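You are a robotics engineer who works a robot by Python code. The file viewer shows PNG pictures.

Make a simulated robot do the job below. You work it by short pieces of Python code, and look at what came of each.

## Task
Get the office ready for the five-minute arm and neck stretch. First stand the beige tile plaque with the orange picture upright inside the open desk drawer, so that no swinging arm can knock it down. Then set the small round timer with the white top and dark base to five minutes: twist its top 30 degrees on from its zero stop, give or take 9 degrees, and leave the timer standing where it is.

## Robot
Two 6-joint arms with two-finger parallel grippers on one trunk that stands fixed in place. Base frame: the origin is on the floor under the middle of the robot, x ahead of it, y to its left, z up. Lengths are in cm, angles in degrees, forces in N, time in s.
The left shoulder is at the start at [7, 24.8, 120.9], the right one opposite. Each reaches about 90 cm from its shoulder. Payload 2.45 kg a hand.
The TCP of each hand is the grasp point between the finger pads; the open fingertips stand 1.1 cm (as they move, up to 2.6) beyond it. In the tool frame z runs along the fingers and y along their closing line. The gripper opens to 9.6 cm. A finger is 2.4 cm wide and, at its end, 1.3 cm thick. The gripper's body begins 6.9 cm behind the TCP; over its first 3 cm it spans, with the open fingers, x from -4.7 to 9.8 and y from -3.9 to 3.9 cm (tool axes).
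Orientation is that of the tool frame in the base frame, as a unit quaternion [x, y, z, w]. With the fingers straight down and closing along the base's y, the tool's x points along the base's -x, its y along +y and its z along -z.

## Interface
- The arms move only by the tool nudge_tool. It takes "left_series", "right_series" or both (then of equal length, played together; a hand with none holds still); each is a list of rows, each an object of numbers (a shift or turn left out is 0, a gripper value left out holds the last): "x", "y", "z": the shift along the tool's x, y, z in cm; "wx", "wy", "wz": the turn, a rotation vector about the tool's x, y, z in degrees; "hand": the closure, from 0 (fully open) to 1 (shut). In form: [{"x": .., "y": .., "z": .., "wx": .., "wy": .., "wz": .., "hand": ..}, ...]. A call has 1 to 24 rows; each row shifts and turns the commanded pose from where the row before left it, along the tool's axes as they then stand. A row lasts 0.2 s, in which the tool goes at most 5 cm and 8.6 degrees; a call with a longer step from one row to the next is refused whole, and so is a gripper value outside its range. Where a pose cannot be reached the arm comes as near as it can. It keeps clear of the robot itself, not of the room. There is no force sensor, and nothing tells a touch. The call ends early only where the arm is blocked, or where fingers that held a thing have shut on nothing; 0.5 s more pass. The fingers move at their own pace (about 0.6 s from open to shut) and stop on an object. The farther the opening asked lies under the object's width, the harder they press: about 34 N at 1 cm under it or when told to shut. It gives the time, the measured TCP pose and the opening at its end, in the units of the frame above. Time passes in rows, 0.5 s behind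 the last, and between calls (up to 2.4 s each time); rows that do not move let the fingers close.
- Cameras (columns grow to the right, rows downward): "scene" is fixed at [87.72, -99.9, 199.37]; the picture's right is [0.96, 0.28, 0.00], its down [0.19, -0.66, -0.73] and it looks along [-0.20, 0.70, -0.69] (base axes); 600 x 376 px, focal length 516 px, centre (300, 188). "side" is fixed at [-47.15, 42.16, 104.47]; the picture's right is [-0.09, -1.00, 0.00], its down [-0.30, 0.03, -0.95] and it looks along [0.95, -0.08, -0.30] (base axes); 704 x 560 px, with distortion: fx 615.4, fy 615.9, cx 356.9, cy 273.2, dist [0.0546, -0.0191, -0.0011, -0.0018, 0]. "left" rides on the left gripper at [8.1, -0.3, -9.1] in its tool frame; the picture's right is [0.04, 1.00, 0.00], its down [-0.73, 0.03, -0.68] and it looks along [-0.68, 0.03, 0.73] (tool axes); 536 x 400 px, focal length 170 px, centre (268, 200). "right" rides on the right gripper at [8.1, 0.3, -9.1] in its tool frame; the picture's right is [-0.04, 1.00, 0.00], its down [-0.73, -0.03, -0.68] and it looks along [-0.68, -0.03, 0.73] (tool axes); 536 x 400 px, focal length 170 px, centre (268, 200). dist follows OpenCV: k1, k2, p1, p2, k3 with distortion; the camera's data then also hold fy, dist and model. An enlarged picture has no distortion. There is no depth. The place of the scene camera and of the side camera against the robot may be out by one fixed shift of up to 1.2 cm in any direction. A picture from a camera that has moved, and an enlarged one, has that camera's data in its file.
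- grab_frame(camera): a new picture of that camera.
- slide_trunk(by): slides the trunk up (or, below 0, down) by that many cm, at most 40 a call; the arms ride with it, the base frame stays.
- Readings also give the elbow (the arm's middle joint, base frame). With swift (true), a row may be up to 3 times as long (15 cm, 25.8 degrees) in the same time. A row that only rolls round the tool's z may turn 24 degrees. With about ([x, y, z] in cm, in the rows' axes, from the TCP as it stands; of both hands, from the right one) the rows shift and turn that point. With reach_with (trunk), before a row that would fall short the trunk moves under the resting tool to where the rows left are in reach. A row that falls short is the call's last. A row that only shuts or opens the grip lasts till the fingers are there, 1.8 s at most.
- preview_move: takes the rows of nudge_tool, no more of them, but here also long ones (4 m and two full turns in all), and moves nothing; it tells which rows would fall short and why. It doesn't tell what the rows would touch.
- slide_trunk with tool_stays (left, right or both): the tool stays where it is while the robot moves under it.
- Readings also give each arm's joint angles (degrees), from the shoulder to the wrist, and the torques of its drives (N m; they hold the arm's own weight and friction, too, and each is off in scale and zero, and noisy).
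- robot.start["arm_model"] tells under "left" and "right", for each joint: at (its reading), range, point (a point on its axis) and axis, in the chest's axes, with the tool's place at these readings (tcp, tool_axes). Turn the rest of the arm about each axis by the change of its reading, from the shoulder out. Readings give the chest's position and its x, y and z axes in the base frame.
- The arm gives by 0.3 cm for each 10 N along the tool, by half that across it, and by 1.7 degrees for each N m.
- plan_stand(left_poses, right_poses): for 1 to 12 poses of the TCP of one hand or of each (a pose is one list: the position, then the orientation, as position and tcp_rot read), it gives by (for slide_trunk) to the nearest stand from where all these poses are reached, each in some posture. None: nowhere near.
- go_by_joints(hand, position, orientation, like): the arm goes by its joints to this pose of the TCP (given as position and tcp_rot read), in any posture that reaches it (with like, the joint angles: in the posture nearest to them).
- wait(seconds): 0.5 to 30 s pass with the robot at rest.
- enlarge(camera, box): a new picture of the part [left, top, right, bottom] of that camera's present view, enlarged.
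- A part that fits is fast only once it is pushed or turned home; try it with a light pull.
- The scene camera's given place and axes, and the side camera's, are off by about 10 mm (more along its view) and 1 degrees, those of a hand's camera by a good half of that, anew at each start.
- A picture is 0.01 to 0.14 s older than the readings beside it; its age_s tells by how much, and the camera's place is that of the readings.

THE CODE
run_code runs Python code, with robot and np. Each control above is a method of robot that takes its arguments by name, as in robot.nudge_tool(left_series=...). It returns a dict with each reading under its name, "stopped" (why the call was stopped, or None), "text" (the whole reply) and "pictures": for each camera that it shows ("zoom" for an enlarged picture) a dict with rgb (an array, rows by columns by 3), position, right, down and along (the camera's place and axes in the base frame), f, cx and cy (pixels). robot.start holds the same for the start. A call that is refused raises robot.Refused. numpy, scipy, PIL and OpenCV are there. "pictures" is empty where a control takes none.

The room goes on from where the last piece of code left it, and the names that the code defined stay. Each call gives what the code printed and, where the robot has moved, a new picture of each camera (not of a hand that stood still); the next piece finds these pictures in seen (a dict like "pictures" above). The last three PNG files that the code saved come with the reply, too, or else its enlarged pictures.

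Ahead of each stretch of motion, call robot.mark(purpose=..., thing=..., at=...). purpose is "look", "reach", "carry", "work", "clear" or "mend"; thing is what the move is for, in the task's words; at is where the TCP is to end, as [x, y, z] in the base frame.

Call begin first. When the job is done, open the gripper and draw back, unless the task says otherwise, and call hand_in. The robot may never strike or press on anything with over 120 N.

Request:
begin()

```text
The code runs in /workdir/runs/start0.
time_s: 0.0
left_position: [39.32, 46.14, 103.83]
left_tcp_rot: [0.0, 1.0, -0.001, 0.0]
left_width: 9.61
left_joint angles: [170.4, 66.9, 0.0, 123.4, -75.8, -69.3, 32.8]
left_joint torques: [9.72, -14.66, -0.11, -0.78, 0.11, 0.0, 0.12]
left_elbow: [12.43, 59.46, 135.08]
right_position: [67.97, -24.83, 100.87]
right_tcp_rot: [0.0, 1.0, -0.002, -0.001]
right_width: 9.62
right_joint angles: [121.5, 0.1, 0.0, 68.0, 0.0, -53.4, 0.0]
right_joint torques: [25.46, 0.34, 2.57, -4.3, 0.0, 0.34, 0.01]
right_elbow: [40.78, -25.06, 138.09]
trunk travel left (down, up): [-69.3, 14.7]
chest position: [0.54, 0.2, 120.87]
chest axes: [[1.0, 0.0, -0.0037], [0.0, 1.0, -0.0014], [0.0037, 0.0014, 1.0]]
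at 0 s; pictures: scene, right, left, side
```

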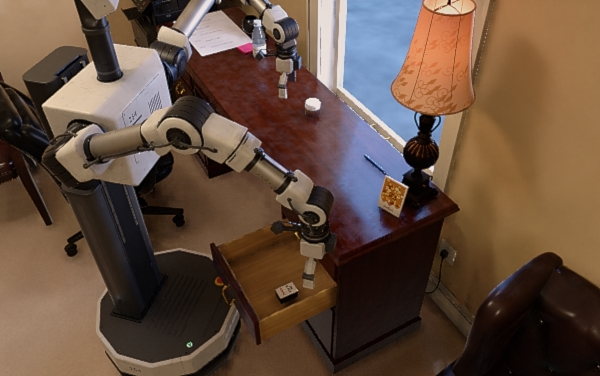

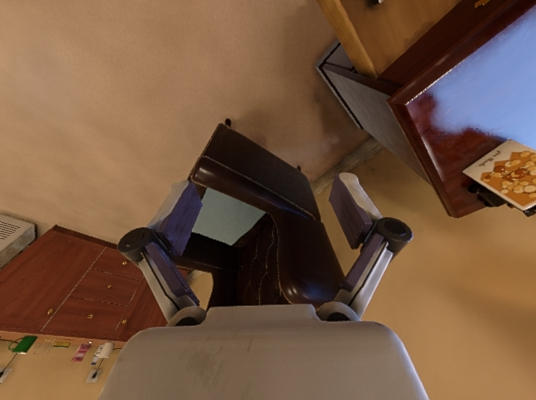

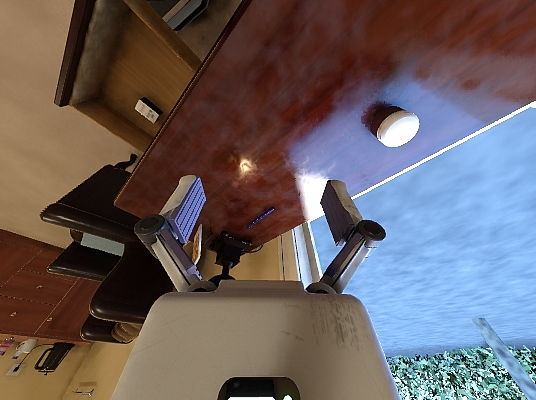

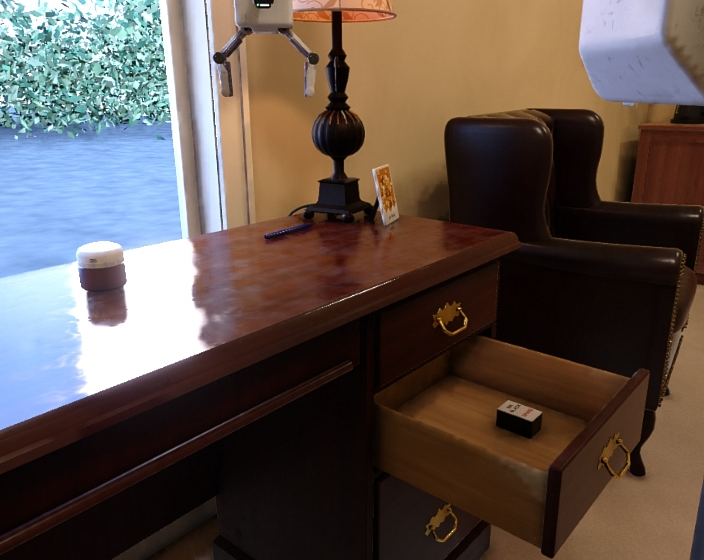

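```python
import json
print(robot.start.keys())
print(robot.start['arm_model'])
for k,v in robot.start['pictures'].items():
    print(k,{a:b for a,b in v.items() if a!='rgb'})
from PIL import Image
def save(p,name):
    Image.fromarray(np.asarray(p['rgb']).astype(np.uint8)).save(name)
def zoom(cam,box,name):
    r=robot.enlarge(camera=cam,box=box)
    p=r['pictures']['zoom']; save(p,name); print(name,p['rgb'].shape,{a:b for a,b in p.items() if a!='rgb'}); return p
z1=zoom('scene',[350,150,450,230],'z1.png')
z2=zoom('side',[330,140,440,250],'z2.png')
z3=zoom('right',[446,120,536,230],'z3.png')
```

```text
dict_keys(['stopped', 'text', 'time_s', 'left_position', 'left_tcp_rot', 'left_width', 'left_joint angles', 'left_joint torques', 'left_elbow', 'right_position', 'right_tcp_rot', 'right_width', 'right_joint angles', 'right_joint torques', 'right_elbow', 'trunk travel left (down, up)', 'chest position', 'chest axes', 'pictures', 'arm_model'])
{'left': {'at': [170.43, 66.89, 0.0, 123.4, -75.8, -69.31, 32.78], 'range': [[-66.0, 170.0], [-23.0, 147.0], [0.0, 0.0], [2.0, 144.0], [-164.0, 164.0], [-115.0, 115.0], [-172.0, 172.0]], 'point': [[6.56, 17.42, 0.07], [6.56, 24.65, 0.08], [7.28, 35.01, 4.47], [12.01, 59.19, 14.19], [21.72, 56.53, 11.43], [38.4, 45.83, 4.03], [38.44, 45.84, -1.47]], 'axis': [[0.0, -1.0, -0.0014], [-0.9867, -0.0002, 0.1626], [0.0, 0.0, 0.0], [-0.1495, 0.3938, -0.9069], [-0.7886, 0.5058, 0.3497], [-0.5416, -0.8406, -0.0053], [-0.0061, -0.0023, 1.0]], 'slides': [False, False, False, False, False, False, False], 'tcp': [38.53, 45.88, -16.63], 'tool_axes': [[-1.0, 0.0002, -0.0061], [0.0002, 1.0, 0.0023], [0.0061, 0.0023, -1.0]]}, 'right': {'at': [121.53, 0.06, 0.0, 68.0, -0.01, -53.39, -0.04], 'range': [[-66.0, 170.0], [-23.0, 147.0], [0.0, 0.0], [2.0, 144.0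], [-164.0, 164.0], [-115.0, 115.0], [-172.0, 172.0]], 'point': [[6.56, -17.77, 0.02], [6.56, -25.0, 0.01], [16.15, -25.02, 5.94], [40.15, -25.06, 17.15], [50.01, -25.06, 13.76], [67.08, -25.05, 1.24], [67.11, -25.04, -4.26]], 'axis': [[0.0, -1.0, -0.0014], [0.5261, 0.0012, -0.8504], [0.0, 0.0, 0.0], [0.0009, 1.0, 0.002], [0.8064, 0.0005, -0.5913], [-0.0008, -1.0, -0.0019], [0.0062, 0.0019, -1.0]], 'slides': [False, False, False, False, False, False, False], 'tcp': [67.2, -25.01, -19.41], 'tool_axes': [[-1.0, 0.0001, -0.0062], [0.0, 1.0, 0.0019], [0.0062, 0.0019, -1.0]]}}
scene {'position': array([ 87.72, -99.9 , 199.37]), 'right': array([0.9606, 0.2779, 0.    ]), 'down': array([ 0.1908, -0.6596, -0.727 ]), 'along': array([-0.202 ,  0.6984, -0.6866]), 'f': 516.5, 'cx': 300.0, 'cy': 188.0, 'age_s': 0.07}
right {'position': array([ 59.83, -24.38, 110.1 ]), 'right': array([3.930e-02, 9.992e-01, 2.000e-04]), 'down': array([ 0.7339, -0.029 ,  0.6786]), 'along': array([ 0.6781, -0.0266, -0.7345]), 'f': 169.6, 'cx': 268.0, 'cy': 200.0, 'age_s': 0.078}
left {'position': array([ 31.16,  45.76, 112.81]), 'right': array([-3.990e-02,  9.992e-01, -2.000e-04]), 'down': array([0.7338, 0.0293, 0.6788]), 'along': array([ 0.6782,  0.027 , -0.7344]), 'f': 169.6, 'cx': 268.0, 'cy': 200.0, 'age_s': 0.081}
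side {'position': array([-47.15,  42.16, 104.47]), 'right': array([-0.0871, -0.9962,  0.    ]), 'down': array([-0.2971,  0.026 , -0.9545]), 'along': array([ 0.9509, -0.0831, -0.2983]), 'f': 615.4, 'cx': 356.9, 'cy': 273.2, 'fy': 615.9, 'dist': array([ 0.0546, -0.0191, -0.0011, -0.0018,  0.    ]), 'model': 'radial', 'age_s': 0.08}
z1.png (376, 600, 3) {'position': array([ 87.72, -99.9 , 199.37]), 'right': array([0.9606, 0.2779, 0.    ]), 'down': array([ 0.1908, -0.6596, -0.727 ]), 'along': array([-0.202 ,  0.6984, -0.6866]), 'f': 2427.7, 'cx': -170.0, 'cy': 178.6, 'age_s': 0.07}
z2.png (563, 704, 3) {'position': array([-47.15,  42.16, 104.47]), 'right': array([-0.0871, -0.9962,  0.    ]), 'down': array([-0.2971,  0.026 , -0.9545]), 'along': array([ 0.9509, -0.0831, -0.2983]), 'f': 3163.4, 'cx': 207.3, 'cy': 682.1, 'age_s': 0.08}
z3.png (400, 536, 3) {'position': array([ 59.83, -24.38, 110.1 ]), 'right': array([3.930e-02, 9.992e-01, 2.000e-04]), 'down': array([ 0.7339, -0.029 ,  0.6786]), 'along': array([ 0.6781, -0.0266, -0.7345]), 'f': 616.6, 'cx': -438.5, 'cy': 290.9, 'age_s': 0.078}
at 0 s; pictures: z1.png, z2.png, z3.png
```

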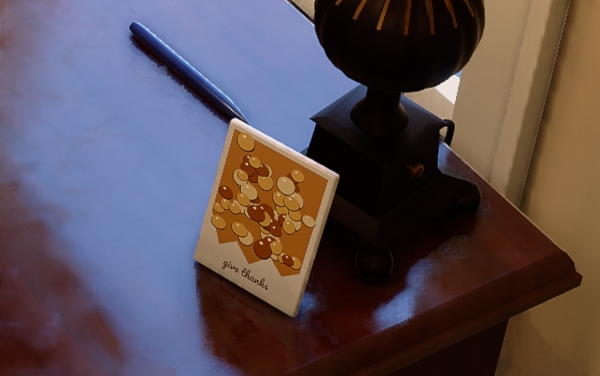

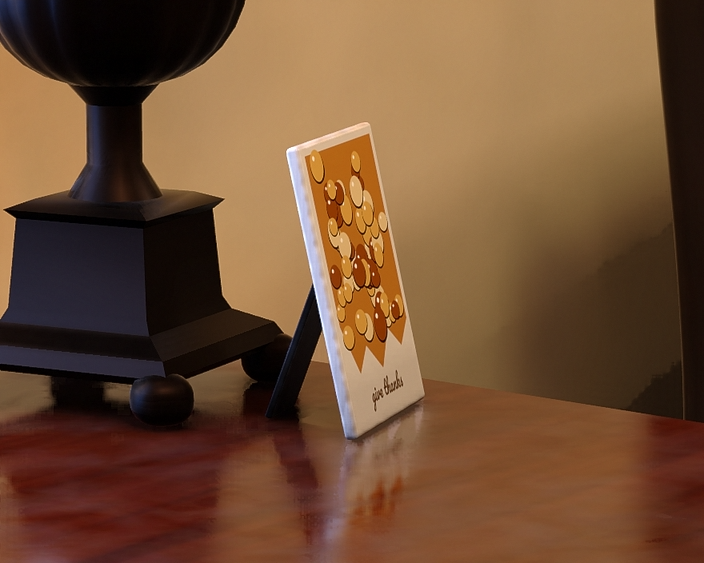

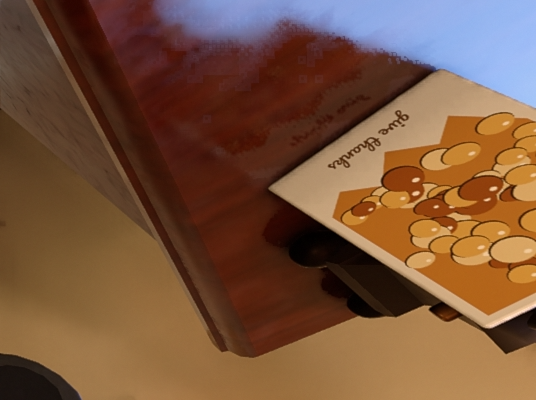

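```python
z4=zoom('scene',[195,205,355,355],'z4.png')
z5=zoom('side',[360,300,670,560],'z5.png')
z6=zoom('side',[55,225,155,305],'z6.png')
```

```text
z4.png (376, 600, 3) {'position': array([ 87.72, -99.9 , 199.37]), 'right': array([0.9606, 0.2779, 0.    ]), 'down': array([ 0.1908, -0.6596, -0.727 ]), 'along': array([-0.202 ,  0.6984, -0.6866]), 'f': 1294.8, 'cx': 362.7, 'cy': -42.6, 'age_s': 0.07}
z5.png (563, 704, 3) {'position': array([-47.15,  42.16, 104.47]), 'right': array([-0.0871, -0.9962,  0.    ]), 'down': array([-0.2971,  0.026 , -0.9545]), 'along': array([ 0.9509, -0.0831, -0.2983]), 'f': 1347.4, 'cx': 9.2, 'cy': -58.6, 'age_s': 0.08}
z6.png (563, 704, 3) {'position': array([-47.15,  42.16, 104.47]), 'right': array([-0.0871, -0.9962,  0.    ]), 'down': array([-0.2971,  0.026 , -0.9545]), 'along': array([ 0.9509, -0.0831, -0.2983]), 'f': 4366.1, 'cx': 2118.5, 'cy': 338.6, 'age_s': 0.08}
at 0 s; pictures: z4.png, z5.png, z6.png
```

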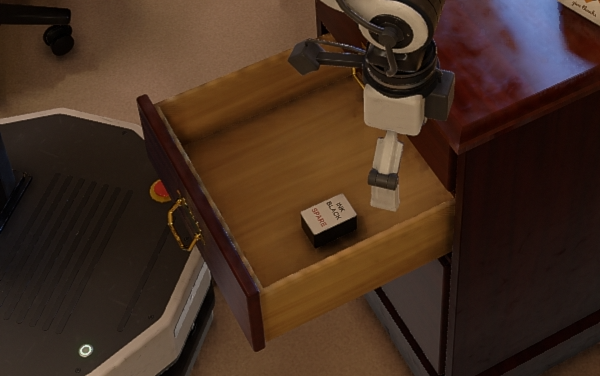

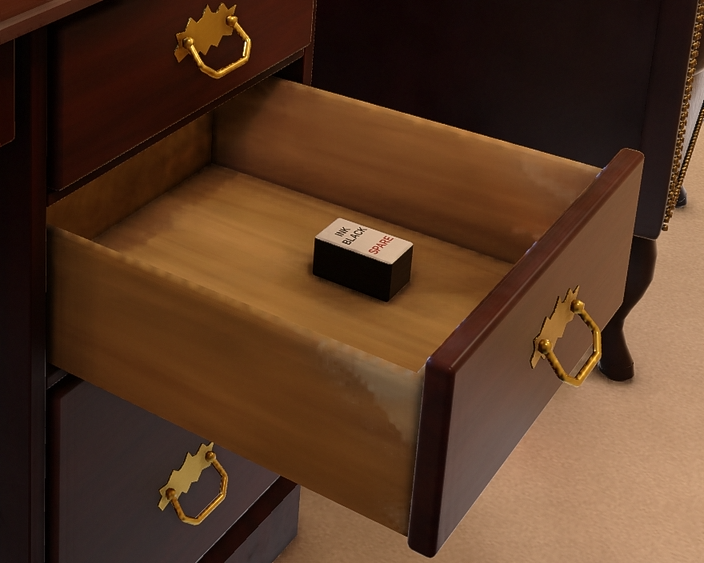

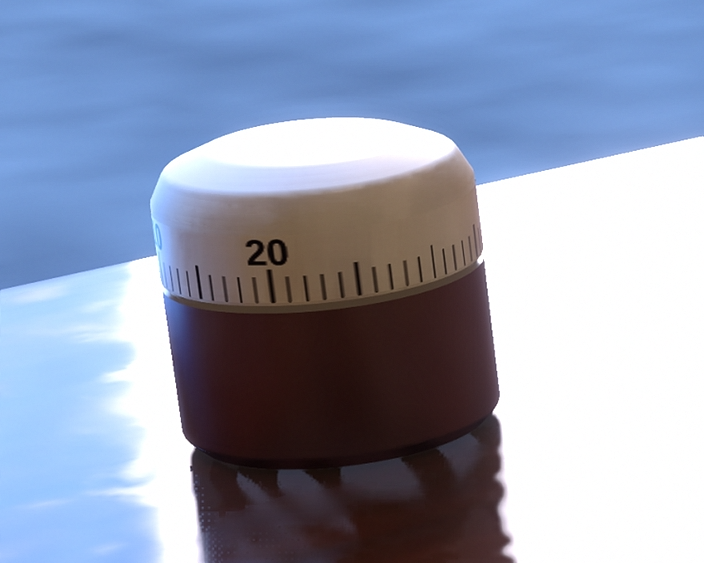

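```python
z7=zoom('scene',[283,85,343,125],'z7.png')
z8=zoom('left',[350,90,440,160],'z8.png')
z9=zoom('left',[40,0,280,180],'z9.png')
```

```text
z7.png (376, 600, 3) {'position': array([ 87.72, -99.9 , 199.37]), 'right': array([0.9606, 0.2779, 0.    ]), 'down': array([ 0.1908, -0.6596, -0.727 ]), 'along': array([-0.202 ,  0.6984, -0.6866]), 'f': 4855.3, 'cx': 177.8, 'cy': 968.2, 'age_s': 0.07}
z8.png (400, 536, 3) {'position': array([ 31.16,  45.76, 112.81]), 'right': array([-3.990e-02,  9.992e-01, -2.000e-04]), 'down': array([0.7338, 0.0293, 0.6788]), 'along': array([ 0.6782,  0.027 , -0.7344]), 'f': 968.9, 'cx': -457.7, 'cy': 628.6, 'age_s': 0.081}
z9.png (400, 536, 3) {'position': array([ 31.16,  45.76, 112.81]), 'right': array([-3.990e-02,  9.992e-01, -2.000e-04]), 'down': array([0.7338, 0.0293, 0.6788]), 'along': array([ 0.6782,  0.027 , -0.7344]), 'f': 376.8, 'cx': 508.0, 'cy': 444.4, 'age_s': 0.081}
at 0 s; pictures: z7.png, z8.png, z9.png
```

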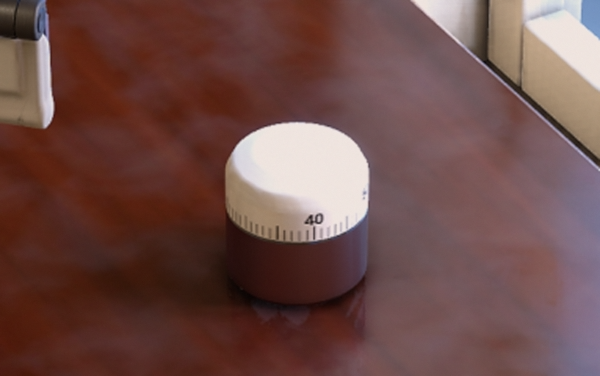

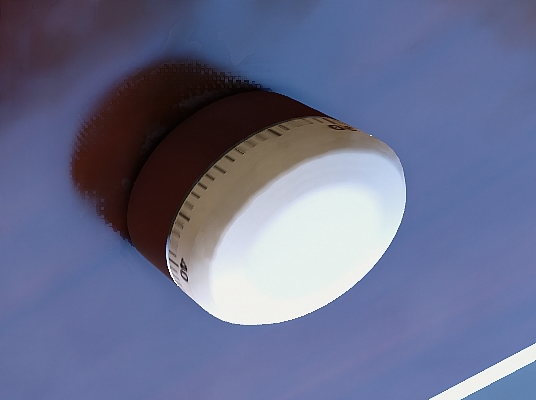

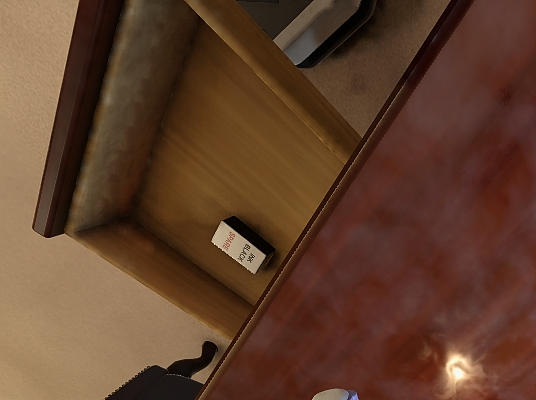

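```python
from scipy.spatial.transform import Rotation as Rot
import cv2
np.set_printoptions(precision=2,suppress=True)
def ray(p,u,v):
    if 'dist' in p:
        K=np.array([[p['f'],0,p['cx']],[0,p['fy'],p['cy']],[0,0,1]])
        x,y=cv2.undistortPoints(np.array([[[u,v]]],float),K,np.array(p['dist']))[0,0]
    else:
        x=(u-p['cx'])/p['f']; y=(v-p['cy'])/p['f']
    d=np.array(p['along'])+x*np.array(p['right'])+y*np.array(p['down'])
    return np.array(p['position'],float),d/np.linalg.norm(d)
def tri(*obs):
    A=np.zeros((3,3));b=np.zeros(3);rs=[]
    for p,u,v in obs:
        o,d=ray(p,u,v);M=np.eye(3)-np.outer(d,d);A+=M;b+=M@o;rs.append((o,d))
    X=np.linalg.solve(A,b)
    return X,[round(float(np.linalg.norm(np.cross(X-o,d))),2) for o,d in rs]
def onz(p,u,v,z):
    o,d=ray(p,u,v);return o+d*(z-o[2])/d[2]
def proj(p,X):
    q=np.array(X,float)-p['position'];z=q@p['along'];x=q@p['right']/z;y=q@p['down']/z
    if 'dist' in p:
        k1,k2,p1,p2,k3=p['dist'];r2=x*x+y*y;c=1+k1*r2+k2*r2*r2
        x,y=x*c+2*p1*x*y+p2*(r2+2*x*x),y*c+p1*(r2+2*y*y)+2*p2*x*y
        return np.array([p['cx']+p['f']*x,p['cy']+p['fy']*y])
    return np.array([p['cx']+p['f']*x,p['cy']+p['f']*y])
S=robot.start['pictures']
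print('plaque front BL',tri((z1,194,260),(z2,355,438),(z3,437,69)))
print('plaque front BR',tri((z1,294,318),(z2,425,397),(z3,269,188)))
print('plaque front TL',tri((z1,231,122),(z2,297,149)))
print('plaque front TR',tri((z1,335,177),(z2,370,123),(z3,487,329)))
print('ink top corners')
print(tri((z4,301,212),(z5,392,265),(z9,223,220)))
print(tri((z4,315,234),(z5,413,243),(z9,211,241)))
print(tri((z4,357,215),(z5,338,218),(z9,254,274)))
print(tri((z4,342,193),(z5,314,237),(z9,266,256)))
print('drawer front top right-outer',tri((z4,254,293),(z5,636,150),(z9,42,235)))
print('drawer front top left-outer',tri((z4,141,97),(z5,441,364)))
print('drawer inner right top',tri((z4,263,288),(z5,600,170),(z9,70,233)))
print('drawer inner left top',tri((z4,157,104),(z5,420,374)))
print('timer top',tri((z7,298,159),(z6,312,148),(z8,305,243)))
print('desk corner', tri((S['scene'],336,261),(S['side'],520,240),(S['right'],388,101),(S['left'],114,204)))
print('desk far corner', tri((z1,583,278),(z3,250,356)))
for h in ['left','right']:
    for c in ['scene','side']:
        print(h,c,proj(S[c],robot.start[h+'_position']))
```

```text
plaque front BL (array([77.67, 25.46, 75.31]), [1.05, 0.34, 1.1])
plaque front BR (array([85.49, 21.55, 75.36]), [0.96, 0.43, 1.01])
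plaque front TL (array([79.7 , 27.48, 87.04]), [0.04, 0.04])
plaque front TR (array([86.53, 23.96, 87.12]), [0.82, 0.39, 0.87])
ink top corners
(array([47.92,  2.31, 45.97]), [1.05, 0.19, 0.9])
(array([51.  , -0.78, 46.12]), [1.05, 0.17, 0.97])
(array([55.87,  4.01, 46.04]), [0.94, 0.2, 0.95])
(array([52.79,  7.13, 46.05]), [0.84, 0.19, 0.85])
drawer front top right-outer (array([ 48.42, -17.41,  55.31]), [1.04, 0.35, 0.74])
drawer front top left-outer (array([22.2 ,  9.48, 54.71]), [0.25, 0.25])
drawer inner right top (array([ 48.72, -15.12,  53.39]), [1.02, 0.08, 0.99])
drawer inner left top (array([24.07, 10.1 , 52.85]), [0.45, 0.45])
timer top (array([43.1 , 71.63, 80.75]), [0.54, 0.57, 0.59])
desk corner (array([69.92, -1.2 , 73.93]), [0.79, 0.23, 1.32, 0.61])
desk far corner (array([105.93,  36.91,  71.49]), [1.15, 1.15])
left scene [282.79  82.86]
left side [269.98  84.4 ]
right scene [307.87 264.3 ]
right side [661.4   98.09]
at 0 s; pictures: none, as the robot has not moved
```

```python
z10=zoom('scene',[330,0,530,230],'z10.png')
z11=zoom('side',[190,0,440,240],'z11.png')
z12=zoom('left',[170,190,290,300],'z12.png')
```

```text
z10.png (376, 600, 3) {'position': array([ 87.72, -99.9 , 199.37]), 'right': array([0.96, 0.28, 0.  ]), 'down': array([ 0.19, -0.66, -0.73]), 'along': array([-0.2 ,  0.7 , -0.69]), 'f': 844.4, 'cx': 109.6, 'cy': 307.3, 'age_s': 0.07}
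z11.png (563, 704, 3) {'position': array([-47.15,  42.16, 104.47]), 'right': array([-0.09, -1.  ,  0.  ]), 'down': array([-0.3 ,  0.03, -0.95]), 'along': array([ 0.95, -0.08, -0.3 ]), 'f': 1462.8, 'cx': 450.5, 'cy': 641.4, 'age_s': 0.08}
z12.png (400, 536, 3) {'position': array([ 31.16,  45.76, 112.81]), 'right': array([-0.04,  1.  , -0.  ]), 'down': array([0.73, 0.03, 0.68]), 'along': array([ 0.68,  0.03, -0.73]), 'f': 616.6, 'cx': 406.2, 'cy': 36.4, 'age_s': 0.081}
at 0 s; pictures: z10.png, z11.png, z12.png
```

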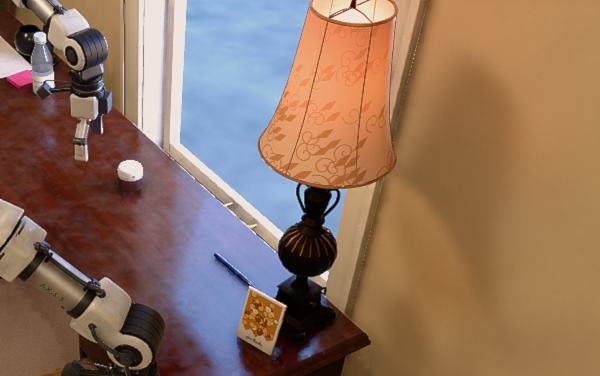

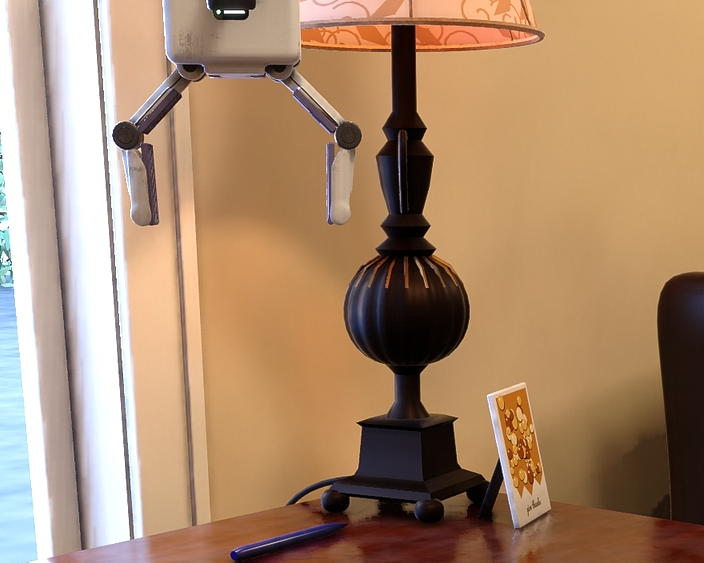

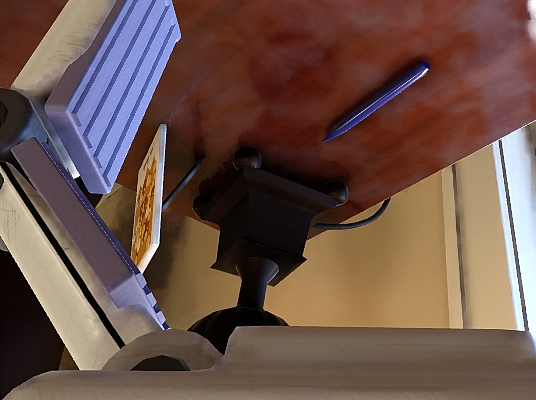

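```python
z13=zoom('scene',[250,55,330,110],'z13.png')
z14=zoom('side',[205,10,335,110],'z14.png')
z15=zoom('scene',[270,235,360,300],'z15.png')
print('lamp ball',tri((z10,307,249),(z11,407,312)))
print('lamp foot',tri((z1,373,263),(z2,161,399),(z12,246,160)))
print('pen tip',tri((z1,247,122),(z11,349,525),(z12,323,141)))
print('pen end',tri((z1,133,25),(z11,234,555),(z12,428,66)))
print('strut',tri((z2,277,418),(z12,204,157)))
print('BL',tri((z2,350,438),(z12,163,124)))
```

```text
z13.png (376, 600, 3) {'position': array([ 87.72, -99.9 , 199.37]), 'right': array([0.96, 0.28, 0.  ]), 'down': array([ 0.19, -0.66, -0.73]), 'along': array([-0.2 ,  0.7 , -0.69]), 'f': 3531.2, 'cx': 368.4, 'cy': 909.2, 'age_s': 0.07}
z14.png (563, 704, 3) {'position': array([-47.15,  42.16, 104.47]), 'right': array([-0.09, -1.  ,  0.  ]), 'down': array([-0.3 ,  0.03, -0.95]), 'along': array([ 0.95, -0.08, -0.3 ]), 'f': 3356.7, 'cx': 820.9, 'cy': 1432.0, 'age_s': 0.08}
z15.png (376, 600, 3) {'position': array([ 87.72, -99.9 , 199.37]), 'right': array([0.96, 0.28, 0.  ]), 'down': array([ 0.19, -0.66, -0.73]), 'along': array([-0.2 ,  0.7 , -0.69]), 'f': 2987.9, 'cx': 213.2, 'cy': -271.9, 'age_s': 0.07}
lamp ball (array([89.26, 34.35, 93.49]), [0.2, 0.2])
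lamp foot (array([90.24, 31.12, 72.98]), [0.95, 1.9, 2.26])
pen tip (array([79.87, 39.98, 75.8 ]), [0.48, 0.17, 0.47])
pen end (array([69.35, 49.46, 75.63]), [0.28, 0.2, 0.45])
strut (array([83.02, 27.63, 75.34]), [0.22, 0.22])
BL (array([77.17, 25.17, 75.86]), [0.37, 0.37])
at 0 s; pictures: z13.png, z14.png, z15.png
```

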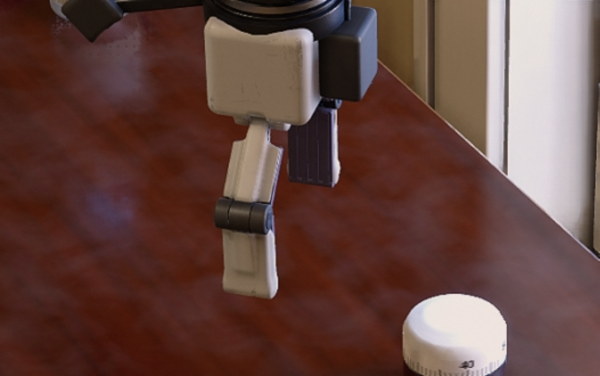

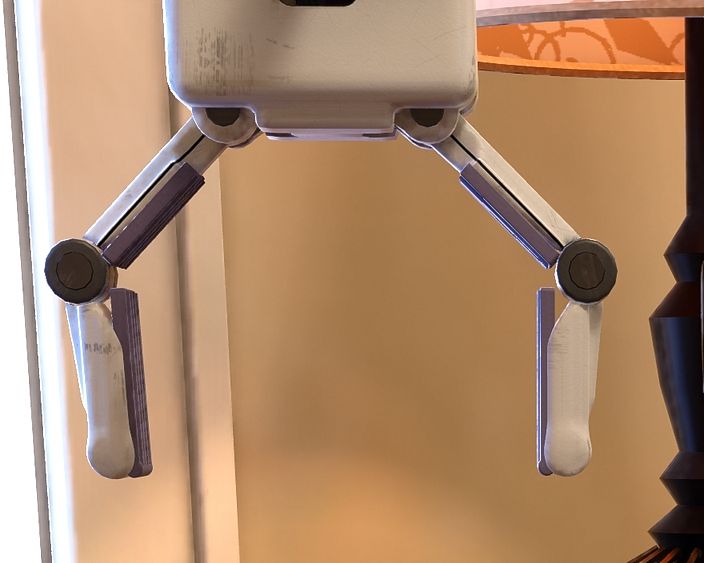

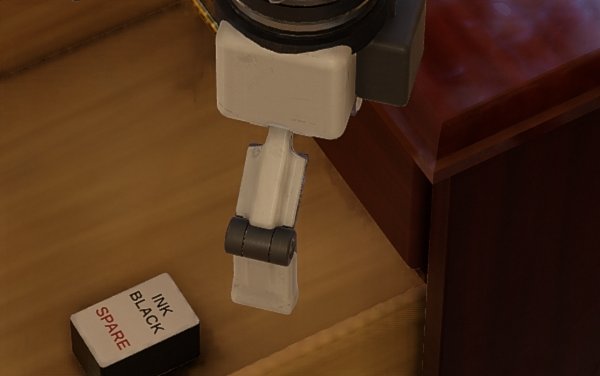

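```python
from scipy.optimize import least_squares
CAMS=['scene','side','left','right']
corr={c:np.zeros(6) for c in CAMS}
def fix(p,cam,c=None):
    c=corr[cam] if c is None else c
    M=np.array([p['right'],p['down'],p['along']]).T
    M2=M@Rot.from_rotvec(np.radians(c[3:])).as_matrix()
    q=dict(p);q['position']=np.array(p['position'])+M@c[:3];q['right'],q['down'],q['along']=M2.T
    return q
for p in [z1,z4,z7,z10,z13,z15,S['scene']]:p['cam']='scene'
for p in [z2,z5,z6,z11,z14,S['side']]:p['cam']='side'
for p in [z8,z9,z12,S['left']]:p['cam']='left'
for p in [z3,S['right']]:p['cam']='right'
def F(p): return fix(p,p['cam'])
pts={
'BL':[(z1,194,260),(z2,355,438),(z3,437,69),(z12,161,124)],
'BR':[(z1,293,318),(z2,425,397),(z3,269,188)],
'TL':[(z1,231,122),(z2,297,149)],
'TR':[(z1,335,177),(z2,370,123),(z3,487,329)],
'ink1':[(z4,301,212),(z5,392,265),(z9,223,220)],
'ink2':[(z4,315,234),(z5,413,243),(z9,211,241)],
'ink3':[(z4,357,215),(z5,338,218),(z9,254,274)],
'ink4':[(z4,342,193),(z5,314,237),(z9,266,256)],
'inkb1':[(z4,302,228),(z5,388,302),(z9,234,215)],
'inkb2':[(z4,315,249),(z5,409,280)],
'dFR':[(z4,263,288),(z5,600,170),(z9,70,233)],
'dFL':[(z4,157,104),(z5,420,374)],
'pentip':[(z1,247,122),(z11,349,525),(z12,323,141)],
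'penend':[(z1,133,25),(z11,234,555),(z12,428,66)],
'timer':[(z7,298,157),(z6,312,148),(z8,305,243)],
'ball':[(z10,307,249),(z11,407,312)],
'strut':[(z2,277,418),(z12,204,157)],
}
L0=np.array(robot.start['left_position']);R0=np.array(robot.start['right_position'])
known=[(L0+[0,4.8,-1.1],z14,147,476),(L0+[0,-4.8,-1.1],z14,541,474),(L0+[0,4.8,-1.1],z13,310,184),(L0+[0,-5.9,-0.95],z13,248,296),(R0+[0,-5.9,-0.95],z15,262,309)]
def BA():
    names=list(pts)
    X0=np.concatenate([np.concatenate([corr[c] for c in CAMS])]+[tri(*[(F(p),u,v) for p,u,v in pts[n]])[0] for n in names])
    def res(x):
        cc={c:x[6*i:6*i+6] for i,c in enumerate(CAMS)};r=[]
        for c in CAMS:
            s=np.array([.7,.7,1.0,.6,.6,.6]) if c in('scene','side') else np.array([.3,.3,.4,.35,.35,.35])
            r+=list(cc[c]/s)
        def e(X,p,u,v,sig):
            q=fix(p,p['cam'],cc[p['cam']]);d=(X-q['position'])@q['along']
            return list((proj(q,X)-[u,v])*d/p['f']/sig)
        for i,n in enumerate(names):
            for p,u,v in pts[n]: r+=e(x[24+3*i:27+3*i],p,u,v,0.15)
        for X,p,u,v in known: r+=e(X,p,u,v,0.12)
        return np.array(r)
    s=least_squares(res,X0,loss='soft_l1')
    for i,c in enumerate(CAMS): corr[c]=s.x[6*i:6*i+6];print(c,corr[c])
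    P={}
    for i,n in enumerate(names):
        P[n]=s.x[24+3*i:27+3*i];print(n,P[n],tri(*[(F(p),u,v) for p,u,v in pts[n]])[1])
    for X,p,u,v in known: print('known',proj(F(p),X)-[u,v])
    return P
P=BA()
def T(*obs): return tri(*[(F(p),u,v) for p,u,v in obs])
print('shade rim right', onz(F(z10),397,152,121), onz(F(z10),259,148,121),onz(F(z10),330,189,121))
o,d=ray(F(z11),544,36);print(o+d*(89-o[0])/d[0])
print('drawer floor corner far',onz(F(z5),212,163,42.5),' near right',onz(F(z9),133,217,42.5))
print('drawer top far right',onz(F(z5),270,77,53),'left at desk',onz(F(z5),48,223,53))
print('handle',T((z5,218,75),(z4,358,80)))
print('desk corner', T((z15,434,181),(S['side'],521,243),(S['right'],388,101),(S['left'],114,204)))
print('desk edge',onz(F(z9),460,0,74),onz(F(z9),197,398,74))
```

```text
scene [-0.23  0.06 -0.49  0.34 -0.57  0.71]
side [ 0.    0.16 -0.51  0.28  0.18  0.05]
left [ 0.06  0.01 -0.68  0.19  0.13  0.06]
right [ 0.06  0.16  0.07 -0.07  0.01  0.3 ]
BL [76.71 24.79 76.23] [0.01, 0.12, 0.11, 0.07]
BR [84.34 20.86 76.32] [0.01, 0.01, 0.01]
TL [77.88 27.2  87.77] [0.06, 0.06]
TR [85.5  23.26 87.92] [0.01, 0.05, 0.05]
ink1 [46.28  2.55 47.08] [0.07, 0.14, 0.09]
ink2 [49.33 -0.55 47.22] [0.05, 0.02, 0.04]
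ink3 [54.16  4.2  47.16] [0.02, 0.07, 0.06]
ink4 [51.11  7.32 47.19] [0.11, 0.07, 0.11]
inkb1 [46.33  2.39 43.56] [0.02, 0.04, 0.03]
inkb2 [49.29 -0.57 43.67] [0.06, 0.06]
dFR [ 47.14 -14.84  54.31] [0.06, 0.08, 0.08]
dFL [21.77 10.36 54.3 ] [0.06, 0.06]
pentip [78.09 39.83 76.72] [0.12, 0.15, 0.04]
penend [67.58 49.2  76.69] [0.02, 0.03, 0.03]
timer [41.71 71.07 81.96] [0.04, 0.09, 0.13]
ball [87.55 33.95 94.16] [0.09, 0.09]
strut [82.21 27.58 75.94] [0.1, 0.1]
known [ 1.06 -0.73]
known [-1.54  0.57]
known [0.11 0.43]
known [-0.33 -2.72]
known [-0.1   1.13]
shade rim right [ 99.23  29.77 121.  ] [ 76.66  25.15 121.  ] [ 89.4   16.06 121.  ]
[ 89.    21.6  117.54]
drawer floor corner far [74.73 10.33 42.5 ]  near right [ 47.5  -14.86  42.5 ]
drawer top far right [71.85  5.7  53.  ] left at desk [45.   30.79 53.  ]
handle (array([51.17, 16.22, 62.16]), [0.12, 0.12])
desk corner (array([69.54, -1.74, 73.88]), [0.33, 0.16, 0.47, 0.73])
desk edge [25.91 42.42 74.  ] [60.31  7.56 74.  ]
at 0 s; pictures: none, as the robot has not moved
```

```python
AM=robot.start['arm_model']['left']
CH=np.array(robot.start['chest position']);CA=np.array(robot.start['chest axes']).T
def FK(q,dz=0):
    R=np.eye(3);t=np.zeros(3);J=[]
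    for i in range(7):
        a=np.array(AM['axis'][i]);p=np.array(AM['point'][i]);J.append(R@p+t)
        if np.linalg.norm(a)<.5: continue
        Ri=Rot.from_rotvec(a/np.linalg.norm(a)*np.radians(q[i]-AM['at'][i])).as_matrix()
        t=R@(p-Ri@p)+t;R=R@Ri
    pos=R@np.array(AM['tcp'])+t;M=R@np.array(AM['tool_axes']).T
    c=CH+[0,0,dz]
    return CA@pos+c,CA@M,np.array([CA@j+c for j in J])
idx=[0,1,3,4,5,6]
lo=np.array(AM['range'])[idx,0];hi=np.array(AM['range'])[idx,1]
def IK(pos,M,q0,dz=0):
    def full(x):
        q=np.zeros(7);q[idx]=x;return q
    def r(x):
        p,m,_=FK(full(x),dz);return np.r_[p-pos,20*Rot.from_matrix(m@M.T).as_rotvec()]
    s=least_squares(r,np.clip(np.array(q0)[idx],lo+.01,hi-.01),bounds=(lo,hi))
    return full(s.x),np.linalg.norm(s.fun)
q0=np.array(robot.start['left_joint angles'])
print(FK(q0)[0],FK(q0)[2])
e=(P['BR']-P['BL']+P['TR']-P['TL']);e[2]=0;e/=np.linalg.norm(e)
nh=np.cross([0,0,1],e)
u_=(P['TL']-P['BL']+P['TR']-P['BR'])/2;lean=np.degrees(np.arctan2(u_@nh,u_[2]));print('e',e,np.degrees(np.arctan2(e[1],e[0])),'lean',lean,np.linalg.norm(u_))
up=np.cos(np.radians(lean))*np.array([0,0,1])+np.sin(np.radians(lean))*nh
nb=np.cross(up,e);print(nb)
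def graspM(a,flip=False):
    z=-np.cos(np.radians(a))*up+np.sin(np.radians(a))*e;y=nb*(-1 if flip else 1);return np.array([np.cross(y,z),y,z]).T
G=P['TL']+0.4*nb+1.0*e-1.0*up
def allIK(pos,M,dz=0,n=25):
    out=[];rng=np.random.default_rng(0)
    for k in range(n):
        qq=np.zeros(7);qq[idx]=rng.uniform(lo,hi)
        q,er=IK(pos,M,qq,dz)
        if er<.1 and not any(np.abs(q-o).max()<2 for o in out): out.append(q)
    return out
for a in [35,45,55]:
  for fl in [False,True]:
    for q in allIK(G,graspM(a,fl)): print(a,fl,q.round(),FK(q)[2][3])
# hand camera outline in tool frame (right hand, plane y=0)
for uv in [(289,60),(300,41),(314,39),(326,55),(304,76),(314,72),(362,48),(360,68)]:
    o,d=ray(F(z4),*uv);X=o+d*(R0[1]-o[1])/d[1];print(uv,'tool x,z',R0[0]-X[0],R0[2]-X[2])
z16=zoom('scene',[255,190,355,260],'z16.png');z16['cam']='scene'
z17=zoom('scene',[230,10,330,80],'z17.png');z17['cam']='scene'
```

```text
[ 39.    46.05 104.01] [[  7.1   17.62 120.89]
 [  7.1   24.85 120.89]
 [  7.84  35.22 125.26]
 [ 12.61  59.41 134.92]
 [ 22.31  56.75 132.13]
 [ 38.96  46.04 124.67]
 [ 38.97  46.04 119.17]]
e [ 0.89 -0.46  0.  ] -27.301802398640532 lean 13.000596770044364 11.874389235535553
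[ 0.45  0.87 -0.22]
35 False [ 94.  10.   0.  43.  50. -39. -70.] [ 44.24  31.36 120.32]
35 False [  94.   10.    0.   43. -130.   39.  110.] [ 44.24  31.36 120.3 ]
35 True [ 94.  10.   0.  43.  50. -39. 110.] [ 44.24  31.36 120.31]
35 True [  94.   10.    0.   43. -130.   39.  -70.] [ 44.24  31.36 120.29]
45 False [  96.   11.    0.   52. -105.   35.   85.] [ 44.07  32.24 121.37]
45 False [ 96.  11.   0.  52.  75. -35. -95.] [ 44.07  32.24 121.38]
45 True [ 96.  11.   0.  52.  75. -35.  85.] [ 44.07  32.24 121.37]
45 True [  96.   11.    0.   52. -105.   35.  -95.] [ 44.07  32.24 121.36]
55 False [  95.   12.    0.   57.   98.  -38. -118.] [ 43.95  32.85 120.99]
55 False [ 95.  12.   0.  57. -82.  38.  62.] [ 43.95  32.85 120.98]
55 True [ 95.  12.   0.  57.  98. -38.  62.] [ 43.95  32.86 120.98]
55 True [  95.   12.    0.   57.  -82.   38. -118.] [ 43.95  32.86 120.97]
(289, 60) tool x,z 10.639323663798052 -10.41654957735416
(300, 41) tool x,z 9.422138467030429 -13.309437449669858
(314, 39) tool x,z 8.062960906662184 -13.950256792221836
(326, 55) tool x,z 6.9981645616105155 -12.133612648153743
(304, 76) tool x,z 9.272102258658421 -8.609817524377732
(314, 72) tool x,z 8.258364784743087 -9.461883229698202
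(362, 48) tool x,z 3.562670064025454 -14.032204861410762
(360, 68) tool x,z 3.797441548318261 -11.310009533461056
z16.png (376, 600, 3) {'position': array([ 87.72, -99.9 , 199.37]), 'right': array([0.96, 0.28, 0.  ]), 'down': array([ 0.19, -0.66, -0.73]), 'along': array([-0.2 ,  0.7 , -0.69]), 'f': 2774.5, 'cx': 273.1, 'cy': -10.7, 'age_s': 0.07}
z17.png (376, 600, 3) {'position': array([ 87.72, -99.9 , 199.37]), 'right': array([0.96, 0.28, 0.  ]), 'down': array([ 0.19, -0.66, -0.73]), 'along': array([-0.2 ,  0.7 , -0.69]), 'f': 2774.5, 'cx': 407.4, 'cy': 956.1, 'age_s': 0.07}
at 0 s; pictures: z16.png, z17.png
```

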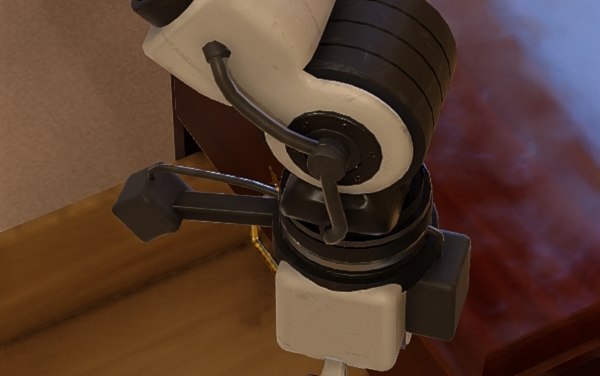

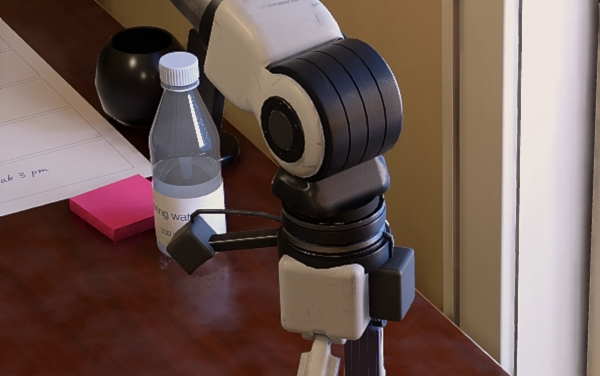

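```python
tv=(P['dFR']-P['dFL']);tv[2]=0;W=np.linalg.norm(tv);tv/=W;sv=np.cross([0,0,1],tv);O=P['dFL']*[1,1,0]
D=np.array([sv,tv,[0,0,1]])
def st(X): return (np.asarray(X)-O)@D.T
print(W,sv,tv,[st(P[k]) for k in['ink1','ink2','ink3','ink4']],st([51.17,16.22,62.16]),st([69.54,-1.74,73.88]),st([25.91,42.42,74]))
print('floor',st(onz(F(z5),212,163,43.6)),st(onz(F(z9),133,217,43.6)),st(onz(F(z4),184,147,43.6)),st(onz(F(z4),300,100,43.6)))
def boxpts(x,y,z,n=4):
    return np.array(np.meshgrid(np.linspace(*x,n),np.linspace(*y,n),np.linspace(*z,n))).reshape(3,-1).T
def handpts(w):
    h=w/2
    return {'fing':np.vstack([boxpts((-1.2,1.2),(-h-1.4,h+1.4),(-2,2.6)),boxpts((-1.4,1.4),(-h-2.2,h+2.2),(-4,-1.2))]),
     'body':np.vstack([boxpts((-2.7,2.7),(-3.9,3.9),(-12,-6.9)),boxpts((-4.9,-2.7),(-2.5,2.5),(-12,-7.2)),boxpts((-3.8,3.8),(-3.8,3.8),(-17,-12))]),
     'cam':boxpts((7,10.8),(-1.8,1.5),(-12.8,-8.3))}
Cb=(P['BL']+P['BR'])/2;Cb[2]=76.2
plq=np.array([Cb+a*e+b*up+c*nb for a in np.linspace(-4.3,4.3,5) for b in np.linspace(0,11.9,6) for c in (0,.8)]+[Cb+a*e+5.5*nh for a in(-1.2,1.2)])
def dbox(Q,lo_,hi_):
    d=np.maximum(np.maximum(np.array(lo_)-Q,Q-np.array(hi_)),0);return np.linalg.norm(d,axis=1)
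OBS={'front':((-2.5,-2,30),(0,38,56.5)),'lwall':((0,-1,30),(40,1,54.3)),'rwall':((0,W-1,30),(40,W+1,54.3)),'ink':((11.8,22.9,40),(18.6,27.4,47.2)),
'top':((25,-130,72.5),(85,43,76.1)),'cab':((27.3,-5,55),(85,41,73)),'handle':((24.3,13,59),(28,23,67))}
def clear(Q,skip=()):
    q=st(Q);return {k:dbox(q,*v).min() for k,v in OBS.items() if k not in skip}
a=45;MG=graspM(a);plq_t=(plq-G)@MG
for k,v in handpts(4).items():
    Q=v@MG.T+G;print(k,'ball',np.linalg.norm(Q-P['ball'],axis=1).min()-5.8,'desk',Q[:,2].min()-76)
res=[]
for yaw in [-45,-35,-27.3,-20,-10,0,10]:
    M=Rot.from_euler('z',yaw+27.3,degrees=True).as_matrix()@MG;best=None
    allp=np.vstack(list(handpts(3.5).values())+[plq_t])@M.T
    for s in np.arange(6,20,.5):
        for t in np.arange(6,22,.5):
            X=O+s*sv+t*tv+[0,0,G[2]-76+43.6]
            c=clear(allp+X);c['top']=25-st(allp+X)[:,0].max()
            m=min(c.values())
            if best is None or m>best[0]:best=(m,s,t,X,c)
    print(yaw,best[:4],{k:round(float(v),1) for k,v in best[4].items()})
    for dz in [0,-10]:
        q,er=IK(best[3],M,[60,10,0,90,60,-35,-80],dz);J=FK(q,dz)[2];print('   ',dz,q.round(),round(er,2),'elbow',st(J[3]),'wrist',st(J[5]))
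```

```text
35.76257837011722 [ 0.7   0.71 -0.  ] [ 0.71 -0.7   0.  ] [array([11.73, 22.89, 47.08]), array([11.68, 27.24, 47.22]), array([18.45, 27.31, 47.16]), array([18.53, 22.96, 47.19])] [24.88 16.73 62.16] [25.08 42.42 73.88] [ 25.66 -19.66  74.  ]
floor [36.17 35.65 43.6 ] [ 0.72 35.18 43.6 ] [ 2.72  0.87 43.6 ] [22.44  1.33 43.6 ]
fing ball 3.705828900383632 desk 7.326214385394536
body ball 2.7196625543577886 desk 12.72558997114939
cam ball 13.073402782671376 desk 8.649317301488978
-45 (np.float64(2.625536886615653), np.float64(6.5), np.float64(21.5), array([41.61, -0.18, 54.31])) {'front': 2.6, 'lwall': 4.0, 'rwall': 5.6, 'ink': 2.6, 'top': 11.5, 'cab': 13.8, 'handle': 10.8}
    0 [  59.  -13.    0.   68.  140.  -48. -172.] 1.19 elbow [14.84  6.46 99.29] wrist [11.02  7.3  68.26]
    -10 [  76.  -18.    0.   93.  146.  -56. -172.] 1.83 elbow [15.71 11.66 99.45] wrist [11.23  7.85 68.73]
-35 (np.float64(2.025589971149394), np.float64(6.5), np.float64(7.5), array([31.67,  9.69, 54.31])) {'front': 2.4, 'lwall': 2.0, 'rwall': 19.2, 'ink': 9.2, 'top': 13.2, 'cab': 15.5, 'handle': 15.4}
    0 [  54.   -3.    0.   81.  140.  -65. -172.] 4.11 elbow [18.81  0.93 96.37] wrist [10.58 -6.82 67.21]
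    -10 [  71.   -8.    0.  107.  148.  -71. -172.] 5.63 elbow [20.49  7.04 95.59] wrist [ 9.83 -4.83 68.69]
-27.3 (np.float64(1.8209358183885704), np.float64(14.5), np.float64(7.5), array([37.31, 15.36, 54.31])) {'front': 8.8, 'lwall': 1.8, 'rwall': 19.1, 'ink': 7.2, 'top': 6.3, 'cab': 8.6, 'handle': 7.9}
    0 [  57.    2.    0.   80.  144.  -66. -172.] 2.13 elbow [21.59 -0.32 97.63] wrist [14.92 -7.36 67.9 ]
    -10 [  72.    2.    0.  103.  145.  -70. -172.] 3.91 elbow [25.22  3.21 96.23] wrist [15.57 -6.33 68.06]
-20 (np.float64(1.4661250593139006), np.float64(10.5), np.float64(7.5), array([34.49, 12.52, 54.31])) {'front': 3.4, 'lwall': 1.5, 'rwall': 19.1, 'ink': 7.3, 'top': 10.2, 'cab': 12.9, 'handle': 10.7}
    0 [  55.   -4.    0.   85.  158.  -73. -172.] 2.35 elbow [18.13  1.8  96.63] wrist [ 8.66 -7.09 68.18]
    -10 [  69.   -9.    0.  109.  164.  -82. -172.] 2.87 elbow [19.51  7.2  94.62] wrist [ 7.8  -6.18 68.89]
-10 (np.float64(1.1210468193063008), np.float64(19.0), np.float64(16.5), array([46.87, 12.21, 54.31])) {'front': 8.3, 'lwall': 1.3, 'rwall': 10.4, 'ink': 1.2, 'top': 1.1, 'cab': 3.4, 'handle': 2.7}
    0 [  60.   -6.    0.   73.  164.  -58. -168.] 1.23 elbow [18.62  3.99 99.27] wrist [14.73  1.94 68.31]
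    -10 [  75.   -7.    0.   97.  164.  -67. -168.] 1.76 elbow [21.36  7.76 98.34] wrist [15.37  1.62 68.27]
0 (np.float64(1.6649637897910097), np.float64(17.5), np.float64(15.5), array([45.1 , 11.85, 54.31])) {'front': 4.7, 'lwall': 1.8, 'rwall': 11.8, 'ink': 1.7, 'top': 1.7, 'cab': 4.0, 'handle': 3.9}
    0 [  58.   -6.    0.   74.  164.  -62. -162.] 3.87 elbow [18.5   3.53 98.67] wrist [13.75  0.4  67.91]
    -10 [  74.   -7.    0.   99.  164.  -71. -162.] 4.39 elbow [21.44  7.33 97.55] wrist [14.41 -0.   67.96]
10 (np.float64(1.886175382852148), np.float64(16.5), np.float64(15.0), array([44.04, 11.49, 54.31])) {'front': 2.0, 'lwall': 3.1, 'rwall': 13.0, 'ink': 2.5, 'top': 1.9, 'cab': 4.2, 'handle': 4.0}
    0 [  58.   -6.    0.   75.  164.  -63. -155.] 6.47 elbow [18.51  3.25 98.37] wrist [13.31 -0.47 67.75]
    -10 [  73.   -6.    0.  100.  164.  -72. -156.] 6.96 elbow [21.59  7.02 97.15] wrist [13.99 -0.96 67.88]
at 0 s; pictures: none, as the robot has not moved
```

```python
a=40;MG=graspM(a);plq_t=(plq-G)@MG
PG=G-12*MG[:,2]
qp,er=IK(PG,MG,[96,11,0,52,-105,35,85]);print(PG,qp,er)
for d in [12,9,6,3,0]:
    print(d,IK(G-d*MG[:,2],MG,qp))
for f in np.linspace(0,1,11):
    p,m,J=FK(q0+(qp-q0)*f);Q=np.vstack(list(handpts(9.6).values()))@m.T+p
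    print(round(f,1),p,'wrist',J[5],'ball',round(np.linalg.norm(Q-P['ball'],axis=1).min()-5.8,1),'minz',Q[:,2].min().round(1),'shade',(np.linalg.norm(J[5][:2]-P['ball'][:2])-12.6).round(1))
for k,v in handpts(3.6).items():
    Q=v@MG.T+G;print(k,'ball',np.linalg.norm(Q-P['ball'],axis=1).min()-5.8,'desk',Q[:,2].min()-76)
# carry check
q=IK(G,MG,qp)[0]
XP=O+12*sv+8*tv+[0,0,G[2]-76+43.6]
for yaw in [-27.3,-45]:
  q=IK(G,MG,qp)[0];print(yaw)
  for f in np.linspace(0,1,6):
    X=G+(XP-G)*f;X[2]=G[2]+5;M=Rot.from_euler('z',(yaw+27.3)*f,degrees=True).as_matrix()@MG
    q,er=IK(X,M,q);print(X,q.round(),round(er,2),FK(q)[2][3],FK(q)[2][5])
  for z in np.linspace(G[2],XP[2],5):
    X[2]=z;q,er=IK(X,M,q);print(X,q.round(),round(er,2),st(FK(q)[2][3]),st(FK(q)[2][5]))
```

```text
[72.94 32.26 95.67] [ 114.51   19.69    0.     73.33 -120.25   32.84   88.2 ] 5.193533954312236e-14
12 (array([ 114.51,   19.69,    0.  ,   73.33, -120.25,   32.84,   88.2 ]), np.float64(5.193533954312236e-14))
9 (array([ 110.06,   17.19,    0.  ,   68.52, -117.84,   33.57,   88.69]), np.float64(3.278432271679572e-14))
6 (array([ 105.44,   14.86,    0.  ,   62.89, -116.64,   34.3 ,   90.43]), np.float64(6.270321325278972e-11))
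3 (array([ 100.52,   12.7 ,    0.  ,   56.18, -116.72,   35.09,   93.51]), np.float64(1.3923131581376322e-12))
0 (array([  95.04,   10.72,    0.  ,   47.9 , -118.31,   36.13,   98.23]), np.float64(2.852156757396177e-13))
0.0 [ 39.    46.05 104.01] wrist [ 38.96  46.04 124.67] ball 42.1 minz 101.4 shade 37.5
0.1 [ 43.7   48.76 103.57] wrist [ 41.05  47.41 124.01] ball 37.3 minz 100.5 shade 35.8
0.2 [ 48.42  51.19 103.53] wrist [ 43.21  48.51 123.35] ball 32.8 minz 100.2 shade 34.1
0.3 [ 53.15  52.91 103.8 ] wrist [ 45.47  49.29 122.63] ball 28.7 minz 100.4 shade 32.2
0.4 [ 57.82  53.56 104.14] wrist [ 47.85  49.67 121.81] ball 24.9 minz 100.8 shade 30.1
0.5 [ 62.3   52.93 104.29] wrist [ 50.34  49.62 120.82] ball 21.1 minz 101.1 shade 27.8
0.6 [ 66.35  50.91 103.98] wrist [ 52.93  49.07 119.58] ball 17.0 minz 101.0 shade 25.2
0.7 [ 69.71  47.58 103.  ] wrist [ 55.55  48.01 118.04] ball 12.9 minz 100.3 shade 22.4
0.8 [ 72.09  43.14 101.24] wrist [ 58.13  46.4  116.12] ball 9.7 minz 98.2 shade 19.3
0.9 [73.22 37.91 98.74] wrist [ 60.58  44.23 113.81] ball 6.9 minz 95.2 shade 16.3
1.0 [72.94 32.26 95.67] wrist [ 62.77  41.52 111.09] ball 4.2 minz 91.6 shade 13.3
fing ball 3.484817146675712 desk 7.29710117151744
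body ball 2.1830752950006476 desk 13.291046379695288
cam ball 12.561061361253397 desk 9.802802696813572
-27.3
[78.84 26.88 91.71] [ 102.   11.    0.   54. -121.   36.  100.] 0.0 [ 43.8   32.11 125.65] [ 68.68  36.14 107.13]
[70.26 24.15 91.71] [113.  11.   0.  84. -94.  28.  67.] 0.0 [ 42.15  32.16 132.72] [ 60.09  33.41 107.13]
[61.67 21.42 91.71] [120.  10.   0. 105. -65.  30.  35.] 0.0 [ 40.76  31.62 136.49] [ 51.5   30.68 107.13]
[53.08 18.69 91.71] [122.   8.   0. 123. -44.  40.  14.] 0.0 [ 40.2   29.89 138.23] [ 42.91  27.95 107.13]
[44.49 15.96 91.71] [121.   1.   0. 139. -33.  55.   4.] 0.0 [ 40.84  25.7  137.71] [ 34.32  25.22 107.13]
[35.91 13.24 91.71] [116.  -5.   0. 144. -34.  64.   5.] 3.93 [ 42.17  21.69 134.37] [ 30.24  23.65 105.53]
[35.91 13.24 86.71] [105.  -8.   0. 144. -26.  77.   0.] 1.15 [ 21.99   9.28 127.35] [ 12.35  -5.21 101.36]
[35.91 13.24 78.61] [ 92.  -8.   0. 135. -23.  80.  -3.] 0.0 [ 22.74   9.35 118.96] [11.39 -5.74 94.03]
[35.91 13.24 70.51] [ 80.  -6.   0. 121. -23.  77.  -4.] 0.0 [ 22.98   7.76 111.65] [11.39 -5.74 85.93]
[35.91 13.24 62.41] [ 70.  -4.   0. 105. -25.  72.  -4.] 0.0 [ 22.02   5.49 105.01] [11.39 -5.74 77.83]
[35.91 13.24 54.31] [ 59.  -3.   0.  86. -27.  64.  -1.] 0.0 [19.89  2.43 98.7 ] [11.39 -5.74 69.73]
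-45
[78.84 26.88 91.71] [ 102.   11.    0.   54. -121.   36.  100.] 0.0 [ 43.8   32.11 125.65] [ 68.68  36.14 107.13]
[70.26 24.15 91.71] [ 113.   12.    0.   82. -100.   30.   70.] 0.0 [ 42.21  32.5  132.32] [ 60.68  34.02 107.13]
[61.67 21.42 91.71] [119.  12.   0. 102. -79.  30.  42.] 0.0 [ 40.76  32.61 136.02] [ 52.71  31.86 107.13]
[53.08 18.69 91.71] [122.  11.   0. 119. -62.  35.  19.] 0.0 [ 39.95  32.08 137.93] [ 44.79  29.66 107.13]
[44.49 15.96 91.71] [122.   8.   0. 134. -49.  45.   1.] 0.0 [ 40.22  30.21 138.1 ] [ 36.89  27.42 107.13]
[35.91 13.24 91.71] [118.   3.   0. 144. -46.  55.  -7.] 1.5 [ 41.67  27.07 135.78] [ 30.86  25.69 106.47]
[35.91 13.24 86.71] [108.   1.   0. 142. -40.  64. -13.] 0.0 [ 26.29   4.87 129.72] [ 15.6   -5.27 102.13]
[35.91 13.24 78.61] [ 95.   1.   0. 131. -40.  66. -15.] 0.0 [ 26.91   5.73 121.03] [15.6  -5.27 94.03]
[35.91 13.24 70.51] [ 83.   1.   0. 118. -40.  64. -13.] 0.0 [ 26.27   5.29 113.36] [15.6  -5.27 85.93]
[35.91 13.24 62.41] [ 72.   0.   0. 102. -42.  61. -10.] 0.0 [ 24.68   3.83 106.34] [15.6  -5.27 77.83]
[35.91 13.24 54.31] [ 60.   0.   0.  83. -44.  56.  -4.] 0.0 [22.05  1.3  99.62] [15.6  -5.27 69.73]
at 0 s; pictures: none, as the robot has not moved
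```

```python
def quat(M): return Rot.from_matrix(M).as_quat().tolist()
robot.mark(purpose='reach',thing='beige tile plaque',at=G.round(1).tolist())
r=robot.go_by_joints(hand='left',position=PG.tolist(),orientation=quat(MG),like=qp.tolist())
print(r['text'])
```

```text
time_s: 3.2
left_position: [72.94, 32.25, 95.66]
left_tcp_rot: [0.184, 0.916, -0.184, 0.305]
left_width: 9.61
left_joint angles: [115.5, 20.0, 0.0, 75.0, -119.2, 32.3, 86.5]
left_joint torques: [24.85, -3.23, -0.2, -4.98, 0.41, 0.44, 0.16]
left_elbow: [40.45, 37.49, 133.05]
right_position: [67.93, -24.84, 100.84]
right_tcp_rot: [0.0, 1.0, -0.002, -0.001]
right_width: 9.62
right_joint angles: [121.8, 0.0, 0.0, 68.5, 0.0, -53.2, 0.1]
right_joint torques: [24.84, 0.84, 2.83, -3.79, 0.0, 0.32, -0.06]
right_elbow: [40.59, -25.01, 138.27]
trunk travel left (down, up): [-69.3, 14.7]
chest position: [0.53, 0.03, 120.89]
chest axes: [[1.0, 0.0, -0.0049], [0.0, 1.0, -0.0007], [0.0049, 0.0007, 1.0]]
at 3 s; pictures: scene, left, side
```

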